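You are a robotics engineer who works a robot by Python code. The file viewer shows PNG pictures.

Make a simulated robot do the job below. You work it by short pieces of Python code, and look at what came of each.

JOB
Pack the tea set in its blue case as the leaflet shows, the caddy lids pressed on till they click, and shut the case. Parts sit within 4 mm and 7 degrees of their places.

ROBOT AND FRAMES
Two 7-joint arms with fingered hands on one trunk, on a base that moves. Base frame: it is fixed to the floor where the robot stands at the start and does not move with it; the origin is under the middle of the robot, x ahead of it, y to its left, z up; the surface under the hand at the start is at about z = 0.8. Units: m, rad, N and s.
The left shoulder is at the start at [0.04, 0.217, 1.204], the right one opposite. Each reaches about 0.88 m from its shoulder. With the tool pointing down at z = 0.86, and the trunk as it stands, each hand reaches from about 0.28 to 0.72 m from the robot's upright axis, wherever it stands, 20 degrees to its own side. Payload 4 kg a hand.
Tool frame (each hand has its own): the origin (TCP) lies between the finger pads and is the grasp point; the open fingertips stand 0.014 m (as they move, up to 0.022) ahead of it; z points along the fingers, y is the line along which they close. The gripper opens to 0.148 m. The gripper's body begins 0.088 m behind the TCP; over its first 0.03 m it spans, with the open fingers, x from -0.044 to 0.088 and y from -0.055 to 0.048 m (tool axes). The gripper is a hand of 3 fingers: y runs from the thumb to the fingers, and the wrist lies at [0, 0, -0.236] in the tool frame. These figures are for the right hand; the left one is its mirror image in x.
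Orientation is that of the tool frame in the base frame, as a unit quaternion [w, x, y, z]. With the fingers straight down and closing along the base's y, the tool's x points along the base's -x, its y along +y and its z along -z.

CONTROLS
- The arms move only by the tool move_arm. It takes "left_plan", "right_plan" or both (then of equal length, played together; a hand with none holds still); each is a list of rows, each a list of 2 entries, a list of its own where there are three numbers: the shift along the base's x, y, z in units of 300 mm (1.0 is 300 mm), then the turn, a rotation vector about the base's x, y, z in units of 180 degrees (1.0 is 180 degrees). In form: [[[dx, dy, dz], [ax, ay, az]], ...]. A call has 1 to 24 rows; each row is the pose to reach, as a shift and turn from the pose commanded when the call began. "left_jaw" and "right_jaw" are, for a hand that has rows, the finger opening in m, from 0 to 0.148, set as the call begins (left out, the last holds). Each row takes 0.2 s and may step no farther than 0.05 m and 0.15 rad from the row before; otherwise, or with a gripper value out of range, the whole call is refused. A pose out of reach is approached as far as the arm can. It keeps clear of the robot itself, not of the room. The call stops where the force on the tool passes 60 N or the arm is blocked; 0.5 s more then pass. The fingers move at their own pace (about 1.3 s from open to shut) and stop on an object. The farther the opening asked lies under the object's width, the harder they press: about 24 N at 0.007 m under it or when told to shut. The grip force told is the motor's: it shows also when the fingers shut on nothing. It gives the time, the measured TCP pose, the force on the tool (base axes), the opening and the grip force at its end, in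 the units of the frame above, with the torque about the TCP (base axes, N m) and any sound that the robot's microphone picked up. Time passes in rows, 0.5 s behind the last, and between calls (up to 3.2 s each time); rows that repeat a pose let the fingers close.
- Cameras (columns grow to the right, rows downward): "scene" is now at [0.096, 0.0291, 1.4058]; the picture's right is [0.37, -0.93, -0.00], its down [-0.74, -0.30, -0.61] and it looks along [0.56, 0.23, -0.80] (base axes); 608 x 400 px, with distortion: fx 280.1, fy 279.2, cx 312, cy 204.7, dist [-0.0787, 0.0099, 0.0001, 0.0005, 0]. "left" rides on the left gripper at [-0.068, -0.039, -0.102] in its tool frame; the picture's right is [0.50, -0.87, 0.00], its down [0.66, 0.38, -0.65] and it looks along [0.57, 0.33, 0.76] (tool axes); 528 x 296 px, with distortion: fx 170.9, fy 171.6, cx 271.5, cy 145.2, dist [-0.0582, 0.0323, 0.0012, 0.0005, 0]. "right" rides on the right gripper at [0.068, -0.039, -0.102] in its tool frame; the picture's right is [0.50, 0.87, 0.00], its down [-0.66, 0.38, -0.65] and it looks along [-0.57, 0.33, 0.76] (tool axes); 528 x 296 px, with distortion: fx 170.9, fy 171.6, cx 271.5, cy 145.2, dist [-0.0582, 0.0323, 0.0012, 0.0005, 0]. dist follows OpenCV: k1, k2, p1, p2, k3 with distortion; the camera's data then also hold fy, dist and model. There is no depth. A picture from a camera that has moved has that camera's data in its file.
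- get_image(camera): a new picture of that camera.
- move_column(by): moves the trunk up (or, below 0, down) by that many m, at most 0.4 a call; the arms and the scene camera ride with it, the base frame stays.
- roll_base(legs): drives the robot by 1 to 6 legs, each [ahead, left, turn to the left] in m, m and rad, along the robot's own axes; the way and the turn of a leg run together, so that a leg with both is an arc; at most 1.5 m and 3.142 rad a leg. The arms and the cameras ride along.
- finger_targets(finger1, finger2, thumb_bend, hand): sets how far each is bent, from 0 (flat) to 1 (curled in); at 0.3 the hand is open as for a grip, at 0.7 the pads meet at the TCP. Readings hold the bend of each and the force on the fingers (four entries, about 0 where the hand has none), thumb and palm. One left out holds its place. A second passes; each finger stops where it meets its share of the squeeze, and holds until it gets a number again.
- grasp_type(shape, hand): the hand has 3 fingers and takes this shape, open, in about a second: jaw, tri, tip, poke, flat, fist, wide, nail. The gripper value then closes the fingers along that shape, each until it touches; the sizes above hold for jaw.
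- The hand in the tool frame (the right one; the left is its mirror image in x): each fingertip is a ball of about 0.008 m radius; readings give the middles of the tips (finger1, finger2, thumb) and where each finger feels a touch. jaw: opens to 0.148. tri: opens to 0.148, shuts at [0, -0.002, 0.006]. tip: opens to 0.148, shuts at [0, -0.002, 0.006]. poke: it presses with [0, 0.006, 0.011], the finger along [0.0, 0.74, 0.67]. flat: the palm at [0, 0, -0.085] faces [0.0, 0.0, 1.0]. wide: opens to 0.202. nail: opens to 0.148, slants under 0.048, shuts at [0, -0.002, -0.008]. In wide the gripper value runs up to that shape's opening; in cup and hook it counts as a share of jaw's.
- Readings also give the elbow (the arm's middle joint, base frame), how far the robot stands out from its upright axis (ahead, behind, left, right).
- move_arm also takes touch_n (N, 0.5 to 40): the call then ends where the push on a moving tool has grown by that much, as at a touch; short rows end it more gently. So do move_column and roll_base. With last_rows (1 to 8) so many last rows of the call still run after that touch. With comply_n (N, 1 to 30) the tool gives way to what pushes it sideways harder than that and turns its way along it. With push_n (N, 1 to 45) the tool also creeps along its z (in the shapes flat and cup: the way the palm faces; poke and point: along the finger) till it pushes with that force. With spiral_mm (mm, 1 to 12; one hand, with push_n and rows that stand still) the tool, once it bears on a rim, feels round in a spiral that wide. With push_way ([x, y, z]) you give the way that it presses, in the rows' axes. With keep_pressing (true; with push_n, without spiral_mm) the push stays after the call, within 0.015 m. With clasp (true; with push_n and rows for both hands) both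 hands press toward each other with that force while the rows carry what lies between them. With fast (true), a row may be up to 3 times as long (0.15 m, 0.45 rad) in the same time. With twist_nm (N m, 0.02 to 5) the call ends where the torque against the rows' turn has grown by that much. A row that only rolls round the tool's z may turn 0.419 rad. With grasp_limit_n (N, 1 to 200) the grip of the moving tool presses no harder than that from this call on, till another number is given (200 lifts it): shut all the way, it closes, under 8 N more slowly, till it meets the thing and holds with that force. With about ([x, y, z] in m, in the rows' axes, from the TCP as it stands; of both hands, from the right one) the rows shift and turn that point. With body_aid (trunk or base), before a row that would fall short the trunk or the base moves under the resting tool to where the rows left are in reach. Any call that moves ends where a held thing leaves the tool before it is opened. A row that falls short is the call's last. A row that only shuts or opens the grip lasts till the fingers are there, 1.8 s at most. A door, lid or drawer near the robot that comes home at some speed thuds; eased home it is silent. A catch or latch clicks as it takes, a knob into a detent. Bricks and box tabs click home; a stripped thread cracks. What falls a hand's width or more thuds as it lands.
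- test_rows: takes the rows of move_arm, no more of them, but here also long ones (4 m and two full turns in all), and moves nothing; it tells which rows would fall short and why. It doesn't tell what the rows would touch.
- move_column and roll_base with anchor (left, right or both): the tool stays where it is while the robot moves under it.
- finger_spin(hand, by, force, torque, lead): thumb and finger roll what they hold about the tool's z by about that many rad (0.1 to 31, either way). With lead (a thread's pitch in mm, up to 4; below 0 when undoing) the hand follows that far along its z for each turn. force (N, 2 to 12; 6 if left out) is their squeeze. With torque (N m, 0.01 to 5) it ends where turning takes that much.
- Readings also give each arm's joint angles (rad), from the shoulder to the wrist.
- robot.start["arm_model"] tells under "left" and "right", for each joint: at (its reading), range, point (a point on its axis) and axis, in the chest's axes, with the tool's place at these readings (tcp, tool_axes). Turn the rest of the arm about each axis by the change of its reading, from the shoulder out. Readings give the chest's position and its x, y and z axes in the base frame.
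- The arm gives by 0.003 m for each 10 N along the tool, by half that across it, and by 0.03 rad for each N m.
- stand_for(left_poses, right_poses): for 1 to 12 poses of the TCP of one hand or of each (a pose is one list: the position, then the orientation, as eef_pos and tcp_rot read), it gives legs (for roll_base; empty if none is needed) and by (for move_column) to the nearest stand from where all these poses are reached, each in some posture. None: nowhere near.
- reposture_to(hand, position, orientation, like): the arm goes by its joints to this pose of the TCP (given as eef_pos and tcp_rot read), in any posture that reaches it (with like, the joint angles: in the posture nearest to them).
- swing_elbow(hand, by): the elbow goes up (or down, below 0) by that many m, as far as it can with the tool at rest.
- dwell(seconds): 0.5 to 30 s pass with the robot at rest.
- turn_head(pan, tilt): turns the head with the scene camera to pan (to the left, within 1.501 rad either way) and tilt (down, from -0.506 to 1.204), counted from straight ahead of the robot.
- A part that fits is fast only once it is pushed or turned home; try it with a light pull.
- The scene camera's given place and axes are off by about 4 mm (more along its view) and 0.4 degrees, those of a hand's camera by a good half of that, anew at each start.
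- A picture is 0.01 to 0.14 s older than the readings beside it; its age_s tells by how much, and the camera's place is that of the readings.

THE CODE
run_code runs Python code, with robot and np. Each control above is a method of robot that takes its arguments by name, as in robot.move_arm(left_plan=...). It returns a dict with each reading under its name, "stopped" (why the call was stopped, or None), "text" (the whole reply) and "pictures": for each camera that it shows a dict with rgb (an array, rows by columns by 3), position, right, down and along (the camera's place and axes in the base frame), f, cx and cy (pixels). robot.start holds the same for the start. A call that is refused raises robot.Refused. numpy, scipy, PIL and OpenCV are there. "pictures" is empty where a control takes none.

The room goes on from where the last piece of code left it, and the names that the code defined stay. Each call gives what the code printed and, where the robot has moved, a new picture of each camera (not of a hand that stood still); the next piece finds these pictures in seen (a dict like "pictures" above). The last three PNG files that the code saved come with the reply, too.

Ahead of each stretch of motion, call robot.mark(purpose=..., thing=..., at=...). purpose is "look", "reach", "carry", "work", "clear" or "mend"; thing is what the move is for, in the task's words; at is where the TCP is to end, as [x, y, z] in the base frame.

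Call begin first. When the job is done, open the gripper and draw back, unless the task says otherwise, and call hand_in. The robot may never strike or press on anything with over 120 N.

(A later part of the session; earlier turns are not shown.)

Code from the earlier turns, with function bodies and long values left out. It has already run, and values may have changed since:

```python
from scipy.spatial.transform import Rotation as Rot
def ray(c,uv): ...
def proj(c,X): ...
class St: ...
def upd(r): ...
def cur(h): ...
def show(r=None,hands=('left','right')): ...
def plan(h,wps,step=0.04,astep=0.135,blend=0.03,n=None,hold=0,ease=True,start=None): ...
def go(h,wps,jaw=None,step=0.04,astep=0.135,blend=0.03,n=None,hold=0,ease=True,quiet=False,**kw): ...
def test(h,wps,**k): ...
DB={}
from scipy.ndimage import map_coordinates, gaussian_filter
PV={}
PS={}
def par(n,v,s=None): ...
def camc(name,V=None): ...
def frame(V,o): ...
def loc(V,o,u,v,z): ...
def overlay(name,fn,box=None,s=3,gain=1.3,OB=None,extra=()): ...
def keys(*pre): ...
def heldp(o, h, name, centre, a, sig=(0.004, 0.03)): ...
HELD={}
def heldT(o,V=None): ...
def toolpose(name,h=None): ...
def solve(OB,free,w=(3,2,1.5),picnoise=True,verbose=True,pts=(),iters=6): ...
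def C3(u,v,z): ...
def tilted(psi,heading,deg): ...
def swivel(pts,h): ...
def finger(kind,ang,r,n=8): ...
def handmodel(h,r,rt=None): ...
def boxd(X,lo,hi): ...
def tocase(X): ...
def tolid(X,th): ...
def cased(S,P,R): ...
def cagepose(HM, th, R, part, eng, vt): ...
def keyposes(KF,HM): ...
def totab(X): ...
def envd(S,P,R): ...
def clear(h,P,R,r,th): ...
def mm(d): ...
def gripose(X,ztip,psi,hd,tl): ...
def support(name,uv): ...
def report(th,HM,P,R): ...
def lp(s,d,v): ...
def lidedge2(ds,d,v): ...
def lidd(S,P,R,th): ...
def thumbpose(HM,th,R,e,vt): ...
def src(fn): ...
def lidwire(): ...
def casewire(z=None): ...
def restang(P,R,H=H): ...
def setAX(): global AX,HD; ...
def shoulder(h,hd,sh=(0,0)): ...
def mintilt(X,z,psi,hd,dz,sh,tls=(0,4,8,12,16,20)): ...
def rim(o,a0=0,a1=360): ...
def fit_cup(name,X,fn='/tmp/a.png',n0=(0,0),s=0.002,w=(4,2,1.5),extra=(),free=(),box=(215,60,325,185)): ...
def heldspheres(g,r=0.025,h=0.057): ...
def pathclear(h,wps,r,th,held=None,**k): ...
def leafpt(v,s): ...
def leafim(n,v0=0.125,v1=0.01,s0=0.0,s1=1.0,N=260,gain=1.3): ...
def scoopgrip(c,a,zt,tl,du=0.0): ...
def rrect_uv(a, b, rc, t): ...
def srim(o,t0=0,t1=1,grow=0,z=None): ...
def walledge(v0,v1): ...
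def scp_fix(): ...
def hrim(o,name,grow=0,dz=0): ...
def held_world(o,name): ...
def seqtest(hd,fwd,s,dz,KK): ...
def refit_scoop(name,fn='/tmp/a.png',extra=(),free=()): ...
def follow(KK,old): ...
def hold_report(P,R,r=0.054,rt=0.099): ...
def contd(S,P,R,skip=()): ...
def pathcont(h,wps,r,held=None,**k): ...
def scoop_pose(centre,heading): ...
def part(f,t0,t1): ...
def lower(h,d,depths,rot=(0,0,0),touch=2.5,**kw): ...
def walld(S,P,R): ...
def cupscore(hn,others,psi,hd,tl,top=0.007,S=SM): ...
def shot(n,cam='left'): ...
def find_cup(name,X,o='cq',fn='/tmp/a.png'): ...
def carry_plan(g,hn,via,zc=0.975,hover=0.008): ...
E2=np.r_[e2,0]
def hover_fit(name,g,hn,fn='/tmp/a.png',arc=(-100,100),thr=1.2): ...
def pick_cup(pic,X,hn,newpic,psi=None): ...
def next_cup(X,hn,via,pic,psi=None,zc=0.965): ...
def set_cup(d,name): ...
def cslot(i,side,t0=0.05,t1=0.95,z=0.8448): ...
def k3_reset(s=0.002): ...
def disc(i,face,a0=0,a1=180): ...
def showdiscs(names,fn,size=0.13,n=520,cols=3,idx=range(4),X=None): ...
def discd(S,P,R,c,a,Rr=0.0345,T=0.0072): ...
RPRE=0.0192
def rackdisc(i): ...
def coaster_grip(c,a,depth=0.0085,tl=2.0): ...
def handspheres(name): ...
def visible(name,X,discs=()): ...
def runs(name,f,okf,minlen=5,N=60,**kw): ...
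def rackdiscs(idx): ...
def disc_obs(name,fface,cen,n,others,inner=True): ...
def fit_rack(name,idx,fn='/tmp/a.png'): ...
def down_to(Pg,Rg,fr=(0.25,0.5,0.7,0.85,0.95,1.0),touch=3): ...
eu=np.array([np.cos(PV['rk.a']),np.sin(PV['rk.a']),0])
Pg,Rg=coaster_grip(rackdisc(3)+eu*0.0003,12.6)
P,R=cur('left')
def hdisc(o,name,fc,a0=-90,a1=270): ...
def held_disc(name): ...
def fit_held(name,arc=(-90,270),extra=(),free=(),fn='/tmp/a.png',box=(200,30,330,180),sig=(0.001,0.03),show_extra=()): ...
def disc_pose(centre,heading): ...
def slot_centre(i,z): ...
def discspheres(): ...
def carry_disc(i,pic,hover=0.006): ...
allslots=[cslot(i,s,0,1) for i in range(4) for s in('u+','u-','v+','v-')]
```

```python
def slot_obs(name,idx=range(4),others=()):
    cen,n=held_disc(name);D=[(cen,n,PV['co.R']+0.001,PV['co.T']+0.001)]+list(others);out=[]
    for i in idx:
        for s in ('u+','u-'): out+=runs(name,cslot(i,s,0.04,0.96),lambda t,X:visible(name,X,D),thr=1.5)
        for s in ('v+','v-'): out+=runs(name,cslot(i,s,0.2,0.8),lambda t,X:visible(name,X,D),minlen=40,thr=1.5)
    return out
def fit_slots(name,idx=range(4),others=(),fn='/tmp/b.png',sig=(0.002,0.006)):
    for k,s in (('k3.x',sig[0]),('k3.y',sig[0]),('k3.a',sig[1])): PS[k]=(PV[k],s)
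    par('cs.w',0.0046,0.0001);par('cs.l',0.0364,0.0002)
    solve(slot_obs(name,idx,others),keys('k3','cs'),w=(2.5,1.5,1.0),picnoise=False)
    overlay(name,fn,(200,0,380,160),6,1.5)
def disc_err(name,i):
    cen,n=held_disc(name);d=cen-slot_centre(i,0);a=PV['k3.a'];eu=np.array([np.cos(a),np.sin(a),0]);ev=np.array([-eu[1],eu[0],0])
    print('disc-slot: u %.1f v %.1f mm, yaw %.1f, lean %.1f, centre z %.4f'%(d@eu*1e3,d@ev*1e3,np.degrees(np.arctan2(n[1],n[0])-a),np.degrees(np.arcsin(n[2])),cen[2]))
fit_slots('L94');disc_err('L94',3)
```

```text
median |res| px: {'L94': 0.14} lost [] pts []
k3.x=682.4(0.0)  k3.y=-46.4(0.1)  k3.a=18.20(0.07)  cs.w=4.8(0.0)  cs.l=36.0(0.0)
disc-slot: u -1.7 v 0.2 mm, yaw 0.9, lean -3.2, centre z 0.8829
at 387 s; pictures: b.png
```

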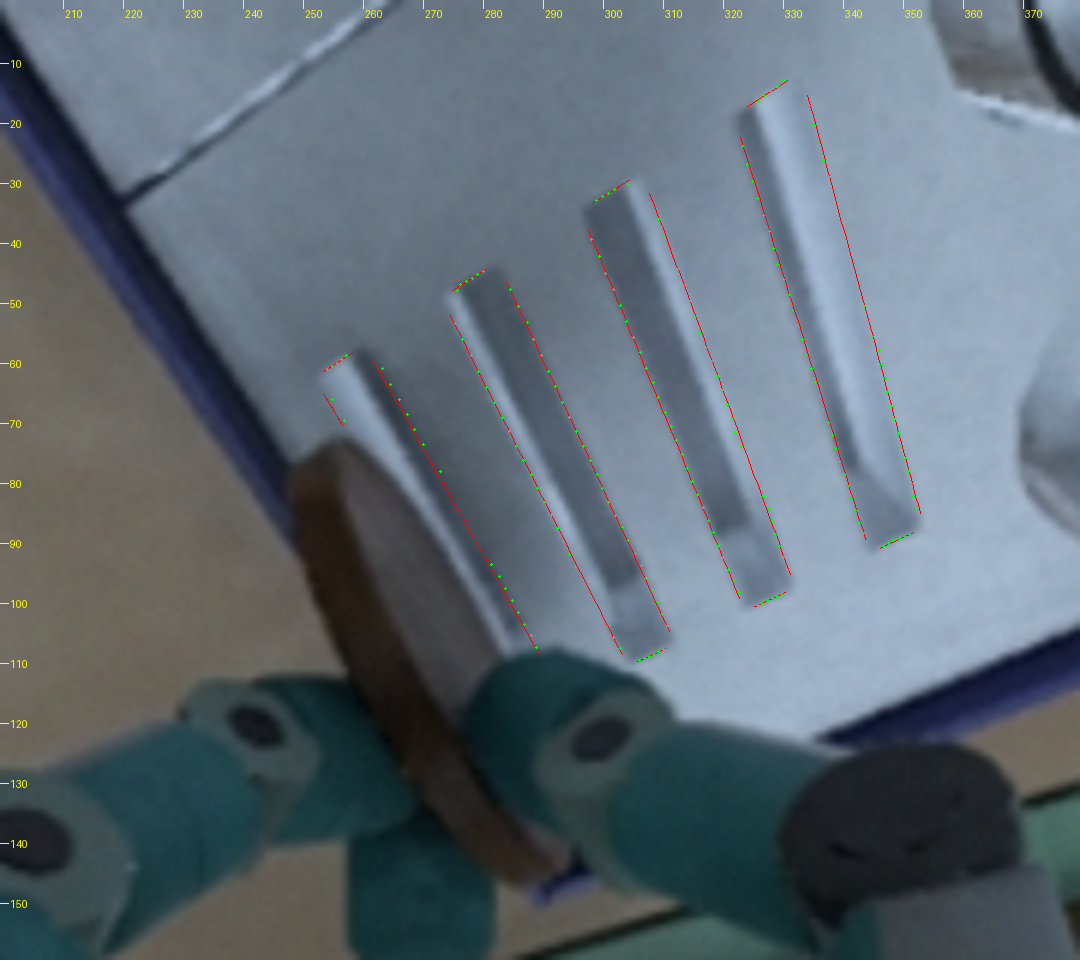

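```python
c=camc('L94');d=ray(c,np.array([[302.5,97.5],[323.0,88.0]]));p=np.array(c['position']);cc3,f1,f2=frame(PV,'k3')
for dd in d: t_=(-0.036-(p[:2]-cc3)@f2)/(dd[:2]@f2);print('slot floor',np.round(p+dd*t_,4))
def align_disc(i,z,pic):
    Pt,Rt=disc_pose(slot_centre(i,z),PV['k3.a'])
    r=go('left',[(Pt,Rt)],n=2);shot(pic);fit_held(pic,extra=(),show_extra=allslots);fit_slots(pic,idx=range(i+1),others=placed());disc_err(pic,i)
PLACED=[]
def placed():
    n=np.array([np.cos(PV['k3.a']),np.sin(PV['k3.a']),0]);return [(slot_centre(j,0.846),n,0.036,0.009) for j in PLACED]
align_disc(3,0.845+0.003+0.0342,'L95')
```

```text
slot floor [ 0.6154 -0.1063  0.8137]
slot floor [ 0.6409 -0.0979  0.8152]
t 388.0 stopped: None base [0.0777, -0.1099, 0.045] chest [0.0832, -0.109, 1.1109]
  left [0.5756, -0.0805, 0.9136] yaw -161.9 z [ 0.053  0.018 -0.998] F [0.2, 0.8, -0.6] M [0.0, 0.01, 0.01] gap 0.009 gf 6.1 bend [0.7, 0.7, 0.66] ff [4.6, 4.8, 0.0, 0.0, 7.2, 0.0]
    tips [[-0.0076, 0.004, 0.0052], [0.0076, 0.0042, 0.0048], [0.0001, -0.0163, 0.0056]] q [1.525, 0.211, -1.375, 1.604, -2.45, 2.201, 0.866]
   ['left_touch: [[-0.0052, -0.0013, 0.0051], [0.0052, -0.0012, 0.0045], [0.0, -0.0095, 0.0057]]', "left joints allow a turn about the tool's z of: [4.014, -2.443]", 'stops so far: 1']
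median |res| px: {'L95': 0.14} lost [] pts []
hc.p0=0.2(0.3)  hc.r0=0.00(0.06)  hc.p1=-5.7(0.3)  hc.r1=5.13(0.14)  hc.p2=30.1(0.9)  hc.r2=0.47(0.18)  co.T=6.9(0.1)  co.R=34.1(0.2)
disc [ 0.5849 -0.0774  0.8816] yaw 18.5 lean 0.1 in tool [ 0.0002 -0.0057  0.0301]
median |res| px: {'L95': 0.22} lost [] pts []
k3.x=682.6(0.0)  k3.y=-46.2(0.1)  k3.a=18.12(0.07)  cs.w=3.6(0.0)  cs.l=36.1(0.1)
disc-slot: u 0.6 v 0.8 mm, yaw 0.4, lean 0.1, centre z 0.8816
at 388 s; pictures: scene, left, a.png, b.png
```

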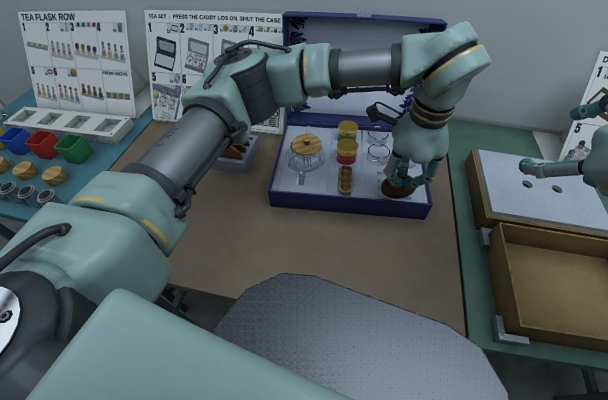

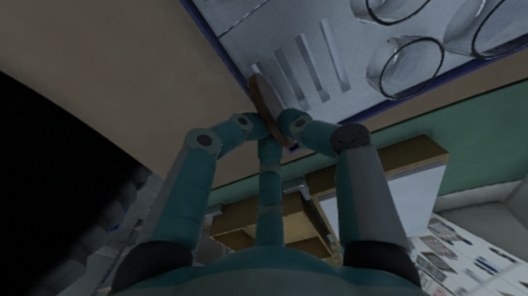

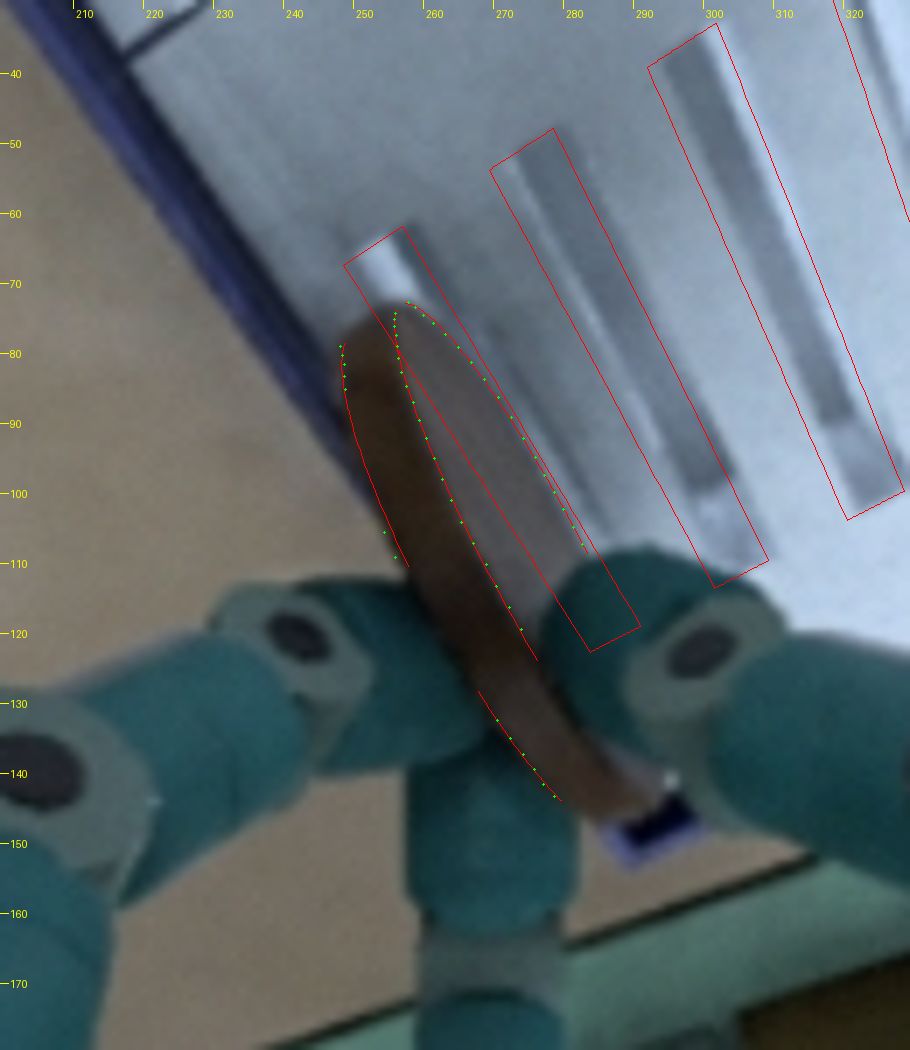

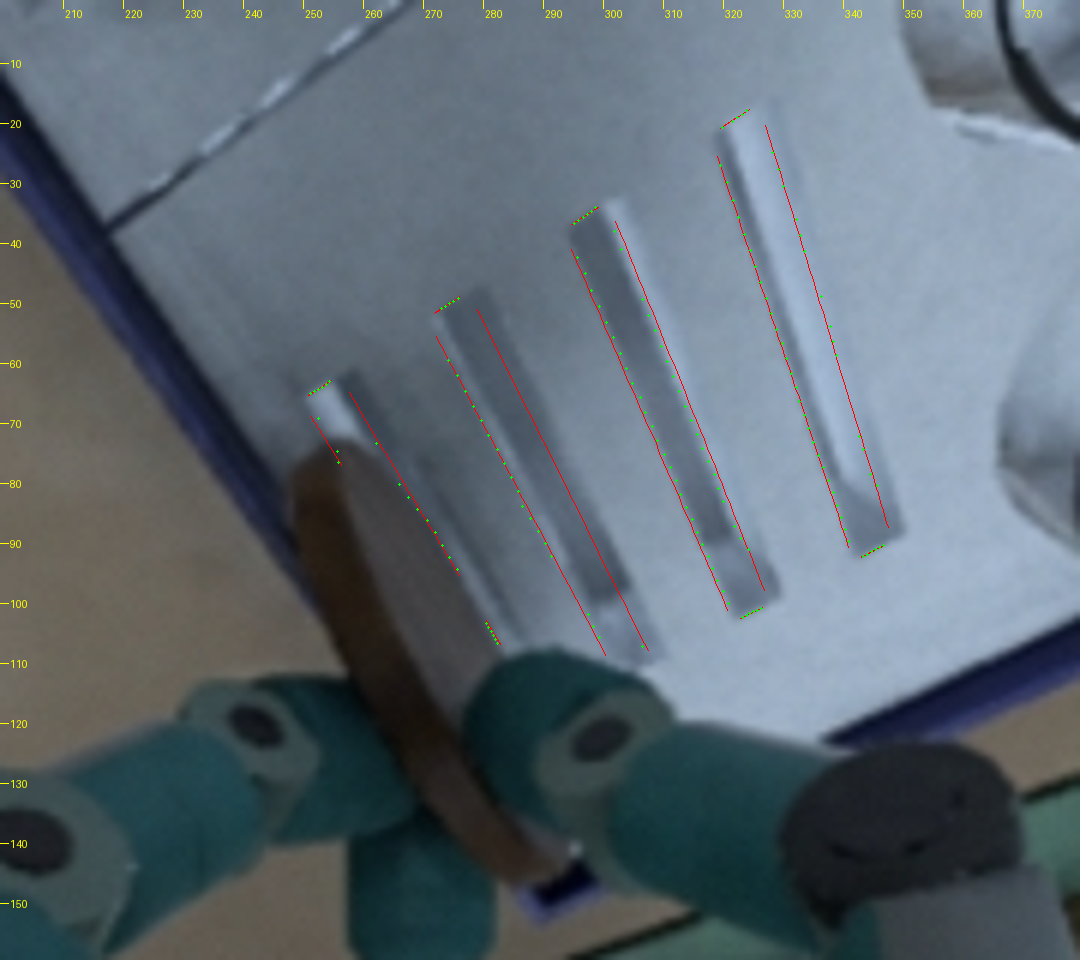

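```python
def edge_score(name,OB):
    c=camc(name);D=DB[name];G=gaussian_filter(np.log(np.asarray(D['rgb']).astype(float).mean(2)+8),0.6);s=[]
    for o in OB:
        t=np.linspace(0,1,25);uv=proj(c,o[1](PV,t));tg=np.gradient(uv,axis=0);tg/=np.linalg.norm(tg,axis=1,keepdims=True);nr=np.c_[-tg[:,1],tg[:,0]]
        ok=(uv[:,0]>2)&(uv[:,0]<524)&(uv[:,1]>2)&(uv[:,1]<292)
        if ok.sum()<3: continue
        f=lambda p:map_coordinates(G,[p[ok,1],p[ok,0]],order=1);s.append(np.minimum(np.abs(f(uv+0.8*nr)-f(uv-0.8*nr)),0.06).mean())
    return np.sum(s)
def fit_slots(name,idx=range(4),others=(),fn='/tmp/b.png',sig=(0.002,0.004)):
    par('cs.w',0.0048,0.0001);par('cs.l',0.0362,0.0002);x0,y0=PV['k3.x'],PV['k3.y'];OB=slot_obs(name,idx,others);a=PV['k3.a'];best=[]
    for du in np.arange(-0.004,0.0041,0.0004):
        for dv in np.arange(-0.003,0.0031,0.00075):
            PV['k3.x']=x0+du*np.cos(a)-dv*np.sin(a);PV['k3.y']=y0+du*np.sin(a)+dv*np.cos(a);best.append((edge_score(name,OB),PV['k3.x'],PV['k3.y']))
    _,PV['k3.x'],PV['k3.y']=max(best)
    for k,s in (('k3.x',sig[0]),('k3.y',sig[0]),('k3.a',sig[1])): PS[k]=(PV[k],s)
    solve(slot_obs(name,idx,others),keys('k3'),w=(1.0,0.8),picnoise=False)
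    overlay(name,fn,(200,0,380,160),6,1.5)
fit_slots('L95');disc_err('L95',3)
```

```text
median |res| px: {'L95': 0.17} lost [(12, 'L95')] pts []
k3.x=684.0(0.0)  k3.y=-45.6(0.1)  k3.a=18.32(0.07)
disc-slot: u -0.9 v 1.0 mm, yaw 0.2, lean 0.1, centre z 0.8816
at 388 s; pictures: b.png
```

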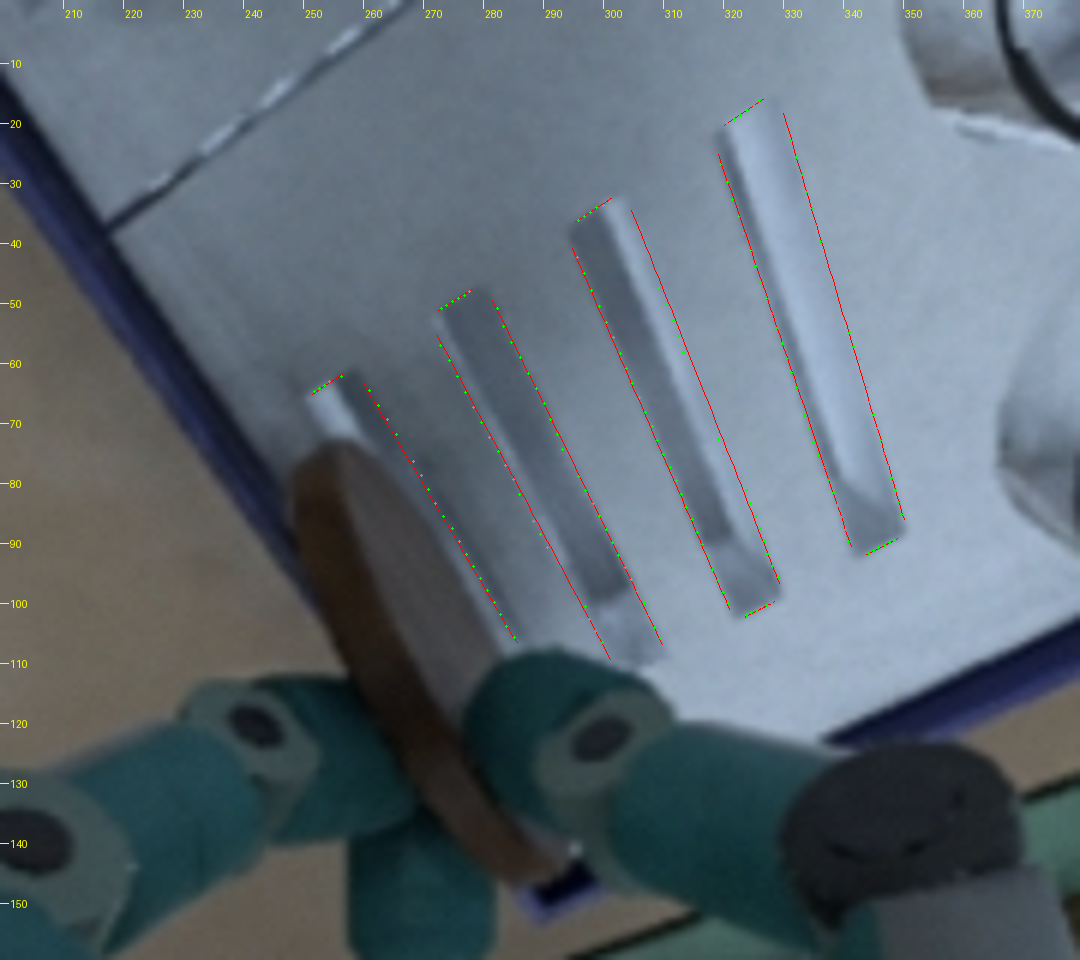

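```python
def uv2xy(u,v): a=PV['k3.a'];return (u*np.cos(a)-v*np.sin(a),u*np.sin(a)+v*np.cos(a))
r=lower('left',uv2xy(0.0009,-0.0007),(0.001,0.005,0.011,0.018,0.025,0.031,0.035,0.0375,0.0395),touch=2.0)
shot('L96');fit_held('L96',arc=(0,180),show_extra=allslots);fit_slots('L96');disc_err('L96',3)
```

```text
t 390.5 stopped: stopped in row 9 (left hand): the force on the tool changed by as much as was asked; the commanded pose now lies on the row's line, as far along as the tool got base [0.0777, -0.1099, 0.045] chest [0.0829, -0.1092, 1.1129]
  left [0.578, -0.0806, 0.8786] yaw -162.0 z [ 0.055  0.022 -0.998] F [0.1, 0.5, 1.1] M [-0.01, 0.0, -0.03] gap 0.0088 gf 6.2 bend [0.7, 0.7, 0.66] ff [4.6, 5.4, 0.0, 0.0, 8.1, 0.0]
    tips [[-0.0076, 0.004, 0.0052], [0.0076, 0.0042, 0.0048], [0.0001, -0.0163, 0.0056]] q [1.442, 0.209, -1.372, 1.607, -2.52, 2.18, 0.867]
   ['left_touch: [[-0.0048, -0.0002, 0.005], [0.0059, -0.0007, 0.0049], [-0.0001, -0.0093, 0.0055]]', "left joints allow a turn about the tool's z of: [4.189, -2.269]", 'stops so far: 1', "stopped in row 9 (left hand): the force on the tool changed by as much as was asked; the commanded pose now lies on the row's line, as far along as the tool got"]
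median |res| px: {'L96': 0.13} lost [] pts []
hc.p0=-0.4(0.5)  hc.r0=0.00(0.06)  hc.p1=-6.1(0.5)  hc.r1=4.90(0.48)  hc.p2=30.1(0.7)  hc.r2=0.85(0.32)  co.T=7.2(0.1)  co.R=34.1(0.2)
disc [ 0.5841 -0.0773  0.8493] yaw 18.9 lean 0.4 in tool [-0.0004 -0.0061  0.0301]
median |res| px: {'L96': 0.18} lost [] pts []
k3.x=682.5(0.0)  k3.y=-46.1(0.1)  k3.a=18.34(0.05)
disc-slot: u -0.0 v 1.3 mm, yaw 0.6, lean 0.4, centre z 0.8493
at 390 s; pictures: scene, left, a.png, b.png
```

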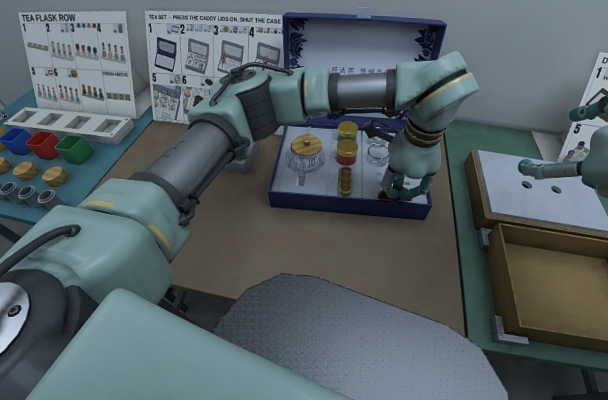

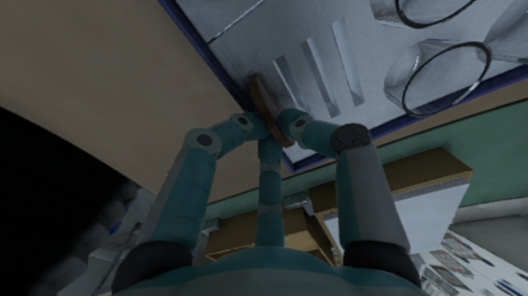

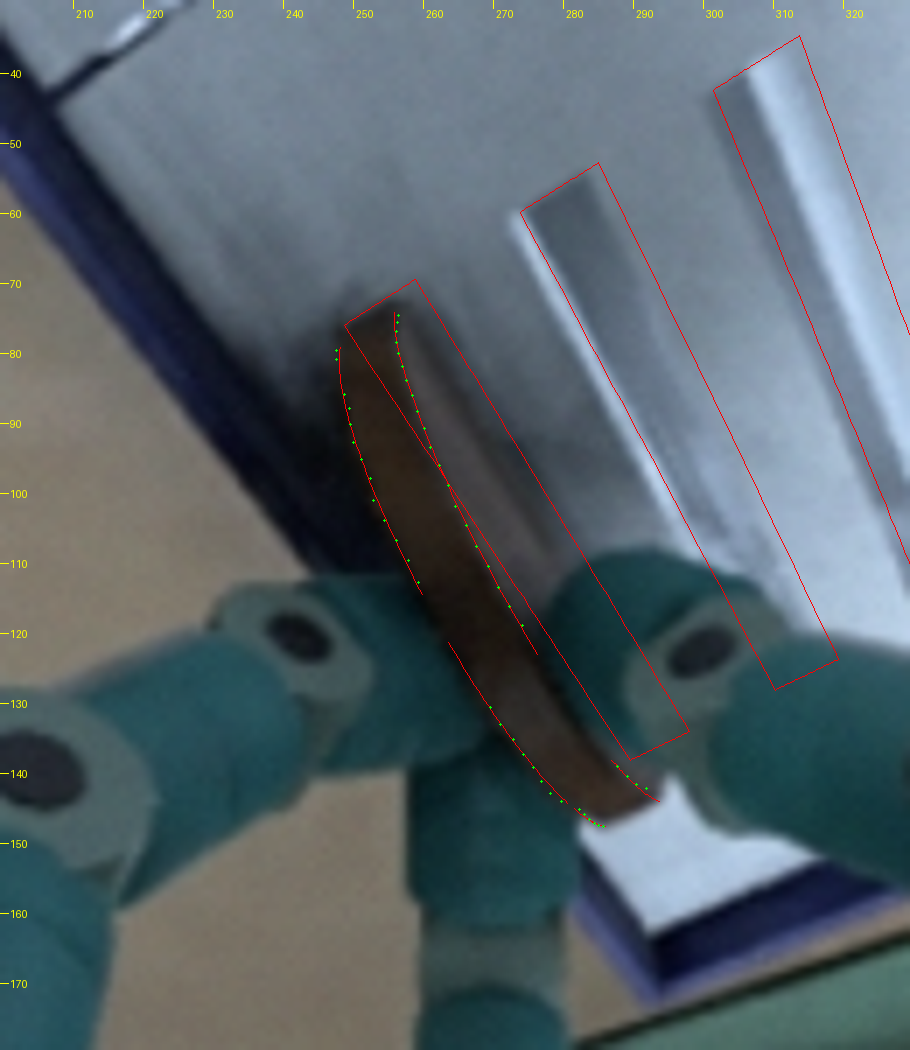

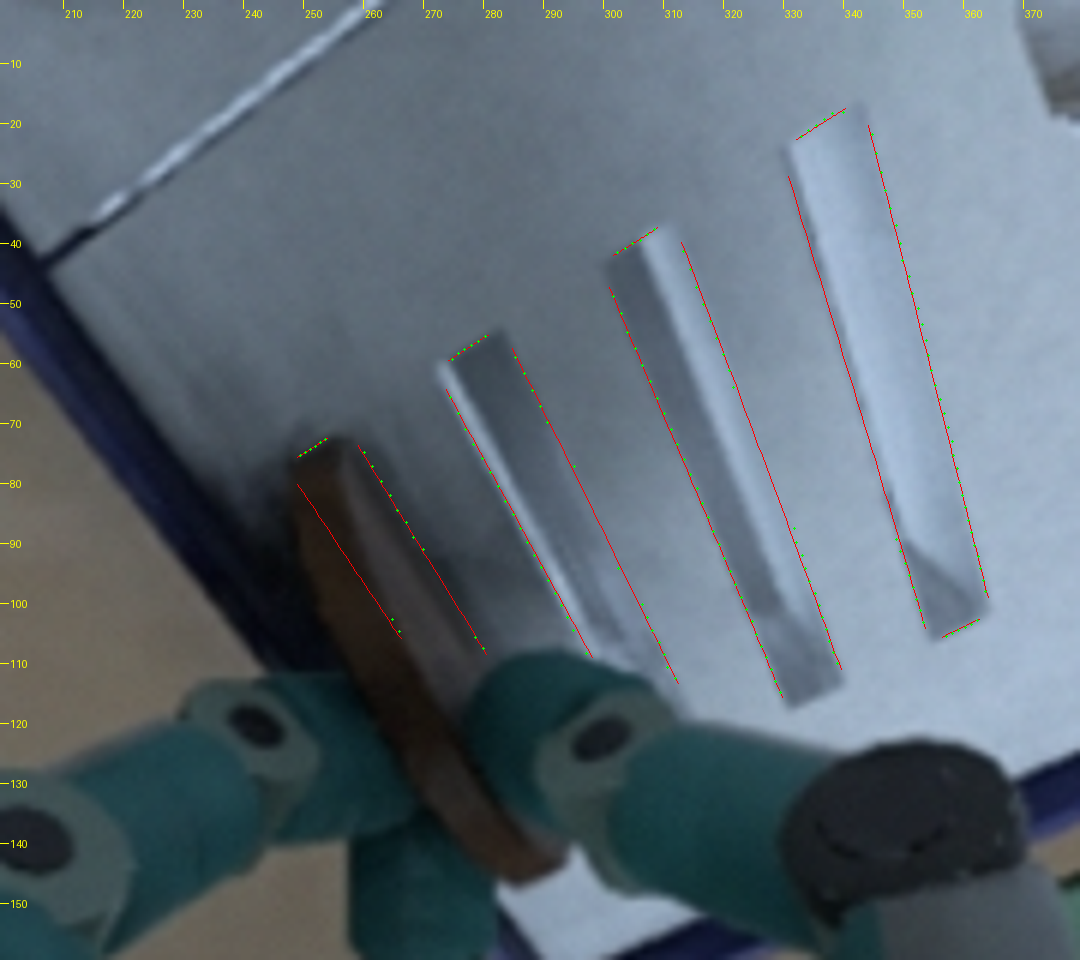

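```python
def next_coaster(i,pic,relj=None):
    Pg,Rg=coaster_grip(rackdisc(i),12.6);P0,R0_=cur('left')
    robot.mark(purpose='clear',thing='coaster',at=[float(x) for x in P0+[0,0,0.04]])
    r=go('left',[(None,None)],jaw=relj or 2*(RPRE-0.008),n=1);shot(pic+'r')
    if np.linalg.norm(r['left_wrist_force'])>4: return False
    w=[(P0+[0,0,0.045],R0_),(np.r_[C3(-0.08,0.02,0)[:2],0.955],Rg),(np.r_[C3(-0.02,0.2,0)[:2],0.955],Rg),(Pg+[0,0,0.06],Rg),(Pg+[0,0,0.026],Rg)]
    print(pathcont('left',w,0.02));tt=test('left',w)
    if 'every row' not in tt['text']: return False
    robot.mark(purpose='reach',thing='coaster',at=[float(x) for x in Pg])
    if relj:
        go('left',w[:1],quiet=True,step=0.02);shot(pic+'u');r=go('left',w[1:],jaw=2*(RPRE-0.008))
    else:
        rows=[[[0,0,z/0.3],[0,0,0]] for z in (0.008,0.024)];sub=plan('left',w,start=(P0+[0,0,0.024],R0_))
        r=upd(robot.move_arm(left_plan=rows+[[[x[0][0],x[0][1],x[0][2]+0.08],x[1]] for x in sub]));show(r,('left',))
    par('co.T',0.007,0.0002);fit_rack(shot(pic),list(range(i+1)))
    P,R=cur('left');print('disc in tool',[np.round(R.inv().apply(rackdisc(j)-P),4) for j in range(i,max(i-2,-1),-1)]);return True
PLACED=[3]
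next_coaster(2,'L97')
```

```text
t 391.6 stopped: None base [0.0777, -0.1099, 0.045] chest [0.083, -0.1092, 1.1128]
  left [0.5792, -0.0817, 0.8796] yaw -161.9 z [ 0.054  0.02  -0.998] F [0.1, -0.9, -0.3] M [0.0, -0.01, 0.04] gap 0.022 gf 0.0 bend [0.64, 0.64, 0.64] ff [0.0, 0.0, 0.1, 0.0, 0.1, 0.1]
    tips [[-0.0156, 0.0094, 0.0048], [0.0159, 0.0093, 0.0062], [0.0001, -0.0196, 0.0054]] q [1.442, 0.209, -1.372, 1.604, -2.52, 2.18, 0.866]
   ['left_mean force: [0.08, -0.03, 0.75]', 'right_mean force: [0.06, -0.26, 0.11]', "left joints allow a turn about the tool's z of: [4.189, -2.269]", 'stops so far: 1']
{'green': 116, 'red': 66, 'pot': 55, 'knob': 41, 'handle': 61, 'FR': 126, 'FL': 126, 'NR': 72, 'NL': 72}
14 rows: every row is in reach
left fingertips at the last pose, as now bent (base frame): [[0.581, 0.352, 0.893], [0.588, 0.321, 0.893], [0.613, 0.343, 0.892]]
t 396.0 stopped: None base [0.0777, -0.1099, 0.045] chest [0.082, -0.1077, 1.1139]
  left [0.595, 0.3362, 0.8984] yaw -167.1 z [-0.034 -0.014 -0.999] F [0.1, 0.3, -0.9] M [-0.01, 0.02, 0.02] gap 0.0219 gf 0.0 bend [0.64, 0.64, 0.64] ff [0.0, 0.0, 0.0, 0.0, 0.1, 0.0]
    tips [[-0.0156, 0.0094, 0.0048], [0.0159, 0.0093, 0.0062], [-0.0003, -0.0184, 0.0056]] q [1.576, 0.96, -1.503, 1.344, -2.25, 2.049, -0.124]
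   ["left joints allow a turn about the tool's z of: [2.967, -3.491]", 'stops so far: 1']
median |res| px: {'L97': 0.19} lost [] pts []
rk.x=586.6(0.1)  rk.y=338.3(0.1)  rk.a=12.38(0.08)  co.u1=-12.5(0.1)  co.v1=-1.8(0.1)  co.u2=13.4(0.1)  co.v2=-1.6(0.3)
disc in tool [array([-0.0025, -0.0077,  0.0565]), array([-0.0026,  0.0181,  0.0574])]
at 396 s; pictures: scene, left, a.png
```

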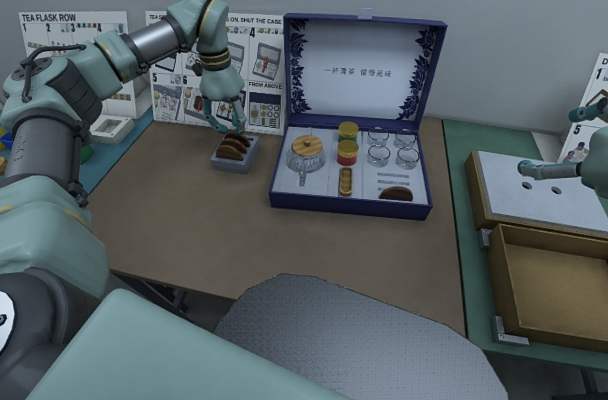

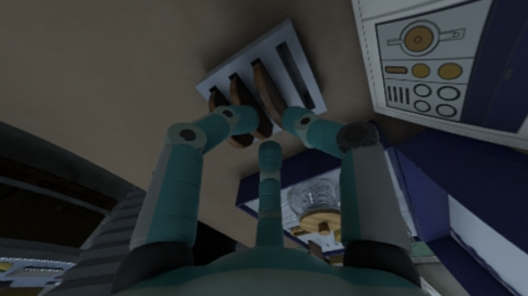

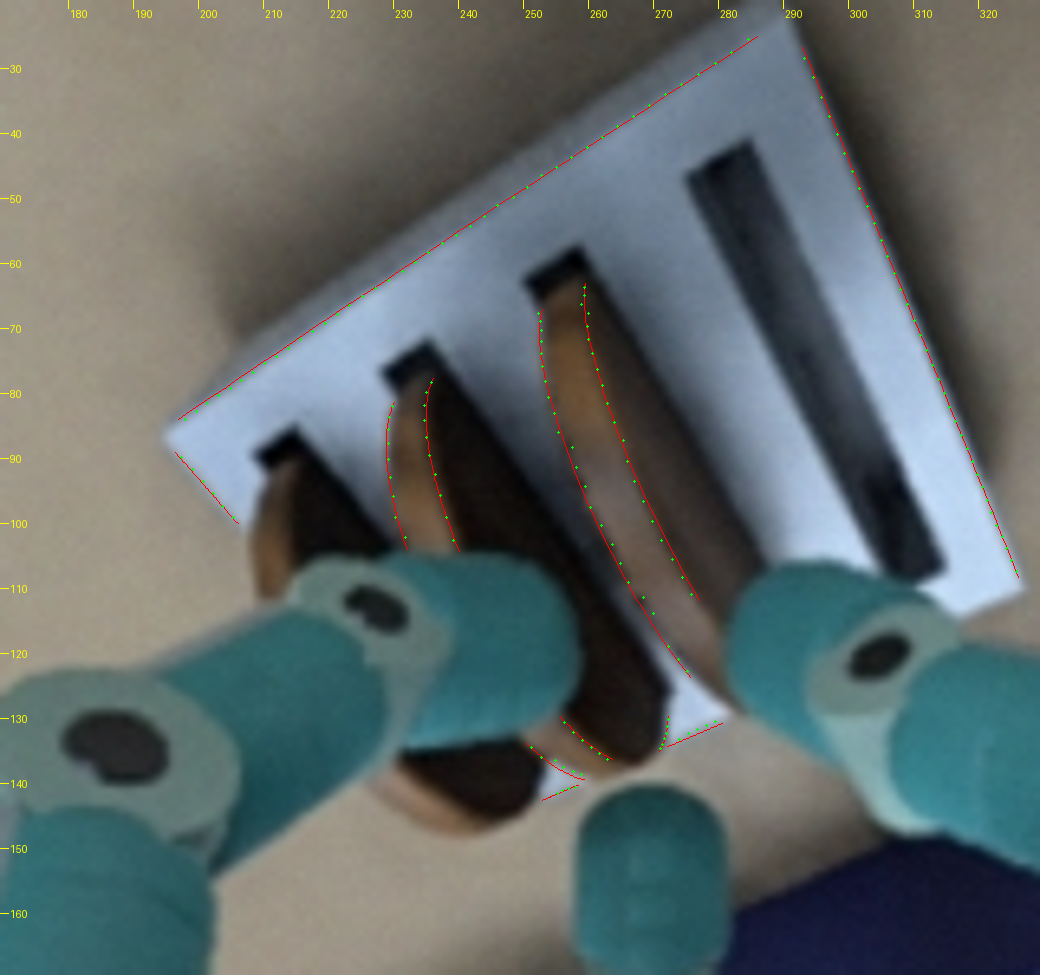

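```python
def tp(name):
    P,R=toolpose(name)[:2];return P,(R if isinstance(R,Rot) else Rot.from_matrix(R))
def intool(name,X): P,R=tp(name);return np.round(R.inv().apply(X-P),4)
def down_to(name,Pg,Rg,fr=(0.25,0.5,0.7,0.85,0.95,1.0),touch=3):
    P,R=tp(name);d=Pg-P;rv=(Rg*R.inv()).as_rotvec()
    rows=[[[float(d[0]/0.3),float(d[1]/0.3),float(d[2]*f/0.3)],[float(x/np.pi) for x in rv]] for f in fr]
    r=upd(robot.move_arm(left_plan=rows,touch_n=touch));print('d',np.round(d,4),r['stopped'],r['left_wrist_force'],r['left_finger forces']);return r
print(tp('L97')[0],cur('left')[0],intool('L97',rackdisc(2)))
def grip_coaster(i,pic,p2,p3):
    eu=np.array([np.cos(PV['rk.a']),np.sin(PV['rk.a']),0]);Pg,Rg=coaster_grip(rackdisc(i)+eu*0.0004,12.5)
    robot.mark(purpose='reach',thing='coaster',at=[float(x) for x in Pg])
    r=down_to(pic,Pg,Rg);fit_rack(shot(p2),list(range(i+1)),fn='/tmp/b.png');top=intool(p2,rackdisc(i)+[0,0,0.0343]);print('top in tool',top)
    if r['stopped'] is not None or abs(top[1]+0.004)>0.002 or top[2]>0.0: return False
    go('left',[(None,None)],jaw=0,n=1,grasp_limit_n=6)
    shot(p3);heldp('hc','left',p3,rackdisc(i),PV['rk.a']);fit_held(p3,arc=(0,180));return True
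grip_coaster(2,'L97','L98','L99')
```

```text
[0.5949 0.338  0.8977] [0.595  0.3362 0.8984] [-0.0008 -0.0074  0.0558]
d [ 0.0024  0.001  -0.0241] None [0.0, 0.6, -0.6] [0.1, 0.1, 0.0, 0.0, 0.0, 0.0]
median |res| px: {'L98': 0.24} lost [] pts []
rk.x=586.0(0.1)  rk.y=338.3(0.1)  rk.a=12.21(0.09)  co.u1=-12.3(0.1)  co.v1=-1.7(0.1)  co.u2=14.2(0.1)  co.v2=-0.7(0.1)
top in tool [-0.001  -0.0038 -0.0014]
t 399.1 stopped: None base [0.0777, -0.1099, 0.045] chest [0.0821, -0.1076, 1.1139]
  left [0.5977, 0.3386, 0.8759] yaw -167.6 z [-0.031 -0.003 -1.   ] F [-0.8, -0.4, -0.4] M [0.02, -0.01, 0.01] gap 0.0084 gf 5.9 bend [0.7, 0.7, 0.66] ff [5.9, 5.6, 0.0, 0.1, 6.1, 0.0]
    tips [[-0.0056, 0.0049, 0.0053], [0.0072, 0.0054, 0.0053], [-0.0001, -0.0151, 0.006]] q [1.525, 0.955, -1.494, 1.342, -2.251, 1.991, -0.101]
   ['left_mean force: [-0.22, -0.12, 0.16]', 'left_touch: [[-0.0022, 0.0017, 0.0051], [0.0041, 0.0021, 0.0044], [-0.0007, -0.0091, 0.0063]]', 'right_mean force: [0.22, 0.03, 0.3]', "left joints allow a turn about the tool's z of: [2.967, -3.491]", 'stops so far: 1']
median |res| px: {'L99': 0.29} lost [] pts []
hc.p0=-2.7(0.7)  hc.r0=0.00(0.06)  hc.p1=-5.2(0.7)  hc.r1=2.49(0.92)  hc.p2=33.7(1.0)  hc.r2=-1.58(0.78)  co.T=6.6(0.1)  co.R=34.1(0.2)
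disc [0.6008 0.3413 0.8411] yaw 10.6 lean -2.5 in tool [-0.0027 -0.0052  0.0337]
at 399 s; pictures: scene, left, b.png, a.png
```

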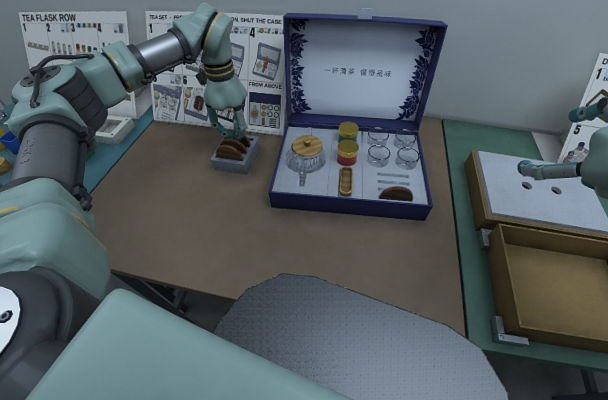

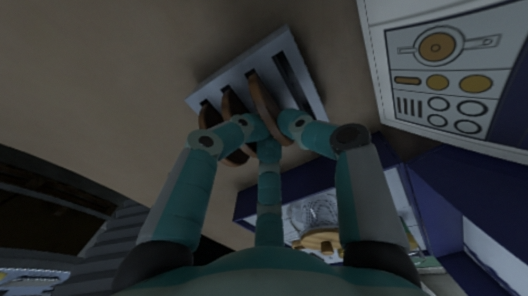

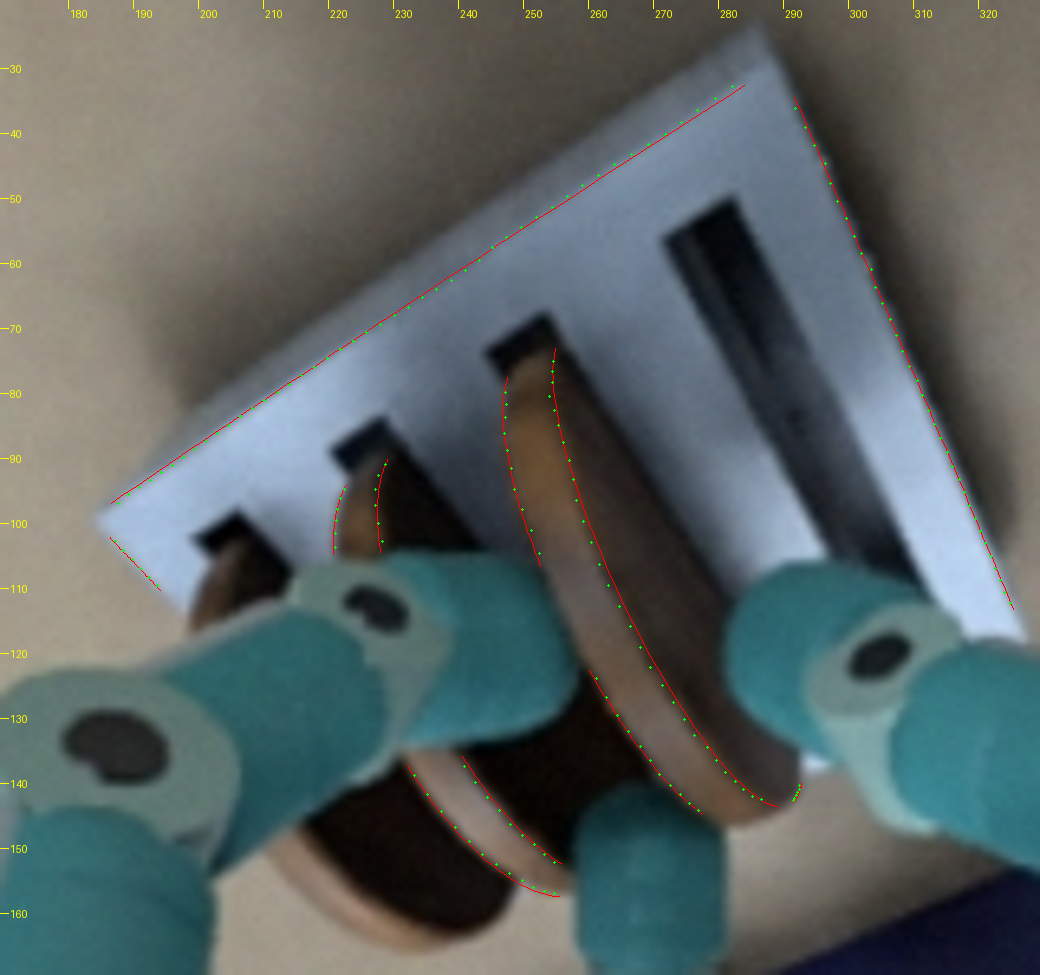

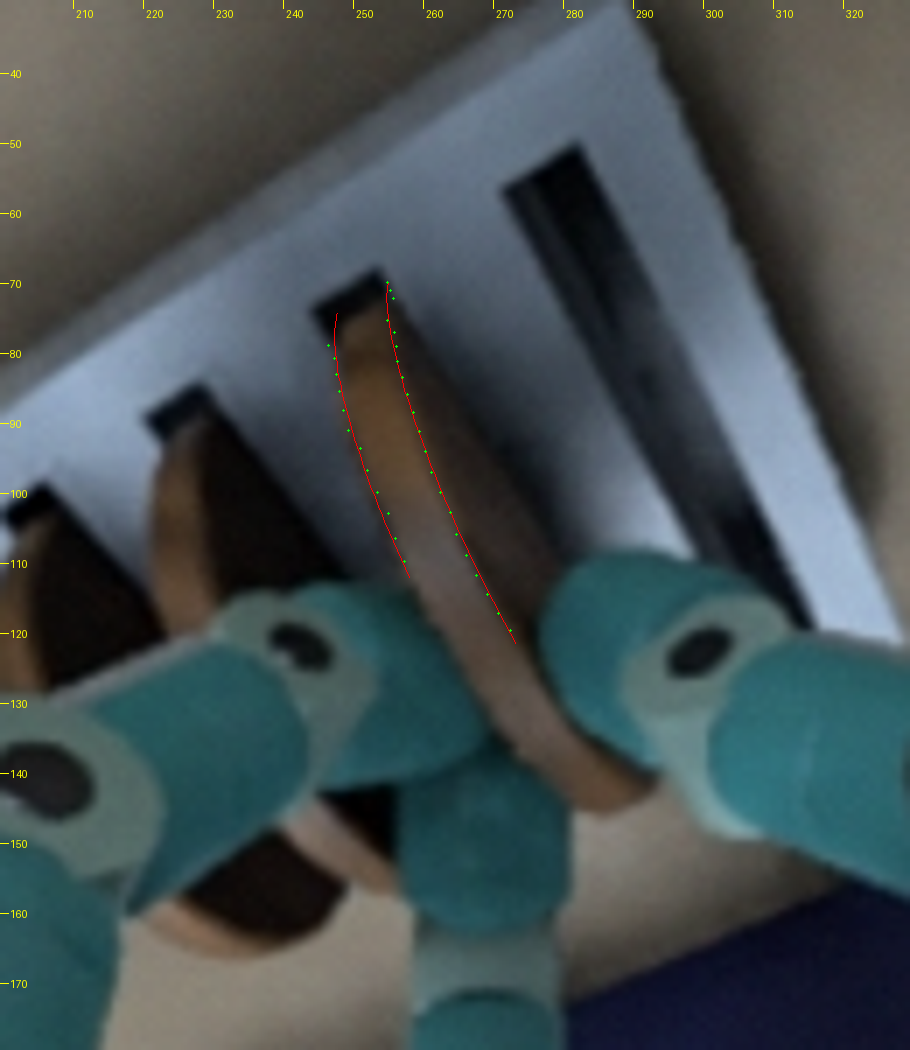

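```python
def nominal_held(p2=0.031):
    Rt=tilted(180-0.3,0,3.0);HELD['hc']=('left',Rt.inv().as_matrix())
    for i,v in enumerate((-0.0005,-0.0057,p2)): par(f'hc.p{i}',v,0.001);par(f'hc.r{i}',0,0.03)
nominal_held(0.0315)
par('k3.x',0.6829,0.002);par('k3.y',-0.0460,0.002);par('k3.a',np.radians(18.3),0.006)
def carry_disc(i,pic,hover=0.005):
    P0,R0_=cur('left');Pt,Rt=disc_pose(slot_centre(i,0.845+hover+0.0342),PV['k3.a'])
    w1=[(P0+[0,0,0.036],R0_)]
    w2=[(np.r_[P0[:2],0.975],R0_),(np.r_[C3(-0.04,0.15,0)[:2],0.99],Rt),(np.r_[slot_centre(i,0)[:2]+E2[:2]*0.03,0.99],Rt),(Pt+[0,0,0.05],Rt),(Pt,Rt)]
    print(pathclear('left',w1+w2,0.015,100.3,discspheres()),pathcont('left',w1+w2,0.015,discspheres()));tt=test('left',w1+w2)
    if 'every row' not in tt['text']: return False
    robot.mark(purpose='carry',thing='coaster',at=[float(x) for x in Pt-[0,0,hover+0.031]])
    rows=[[[0,0,z/0.3],[0,0,0]] for z in (0.006,0.016,0.030)]
    sub=plan('left',w2,start=(P0+[0,0,0.030],R0_),ease=True)
    rows+=[[[r_[0][0],r_[0][1],r_[0][2]+0.1],r_[1]] for r_ in sub]
    r=upd(robot.move_arm(left_plan=rows));show(r,('left',));shot(pic)
    fit_held(pic,show_extra=allslots);fit_slots(pic,idx=range(i+1),others=placed());disc_err(pic,i)
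    return r['stopped'] is None
carry_disc(2,'L100')
```

```text
{'lid': 100, 'case': 53, 'wall': 225, 'leaf': 86, 'tab': 70, 'hlid': 116, 'hcase': 5, 'hwall': 277, 'hleaf': 86} {'green': 111, 'red': 54, 'pot': 39, 'knob': 37, 'handle': 44, 'FR': 125, 'FL': 125, 'NR': 65, 'NL': 65}
16 rows: every row is in reach
left fingertips at the last pose, as now bent (base frame): [[0.593, -0.07, 0.91], [0.597, -0.082, 0.91], [0.614, -0.07, 0.91]]
t 403.9 stopped: None base [0.0777, -0.1099, 0.045] chest [0.0826, -0.11, 1.1106]
  left [0.6005, -0.0743, 0.9151] yaw -162.1 z [ 0.043  0.018 -0.999] F [0.9, 0.4, -0.4] M [0.01, 0.0, 0.0] gap 0.0075 gf 5.7 bend [0.7, 0.7, 0.67] ff [6.0, 6.0, 0.0, 0.0, 5.9, 0.0]
    tips [[-0.0056, 0.0049, 0.0053], [0.0072, 0.0054, 0.0053], [-0.0001, -0.0151, 0.006]] q [1.532, 0.204, -1.374, 1.503, -2.442, 2.189, 0.777]
   ['left_touch: [[-0.0035, 0.0027, 0.0068], [0.0033, 0.002, 0.0054], [0.0, -0.0089, 0.0063]]', "left joints allow a turn about the tool's z of: [4.014, -2.443]", 'stops so far: 1']
median |res| px: {'L100': 0.12} lost [] pts []
hc.p0=-0.1(0.3)  hc.r0=-0.00(0.06)  hc.p1=-5.0(0.3)  hc.r1=1.14(0.14)  hc.p2=31.4(0.9)  hc.r2=-0.47(0.17)  co.T=7.2(0.1)  co.R=34.0(0.2)
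disc [ 0.6047 -0.071   0.8831] yaw 17.7 lean -1.5 in tool [-0.0001 -0.005   0.0314]
median |res| px: {'L100': 0.18} lost [] pts []
k3.x=682.8(0.0)  k3.y=-45.6(0.1)  k3.a=18.26(0.09)
disc-slot: u -1.9 v 0.4 mm, yaw -0.6, lean -1.5, centre z 0.8831
at 404 s; pictures: scene, left, a.png, b.png
```

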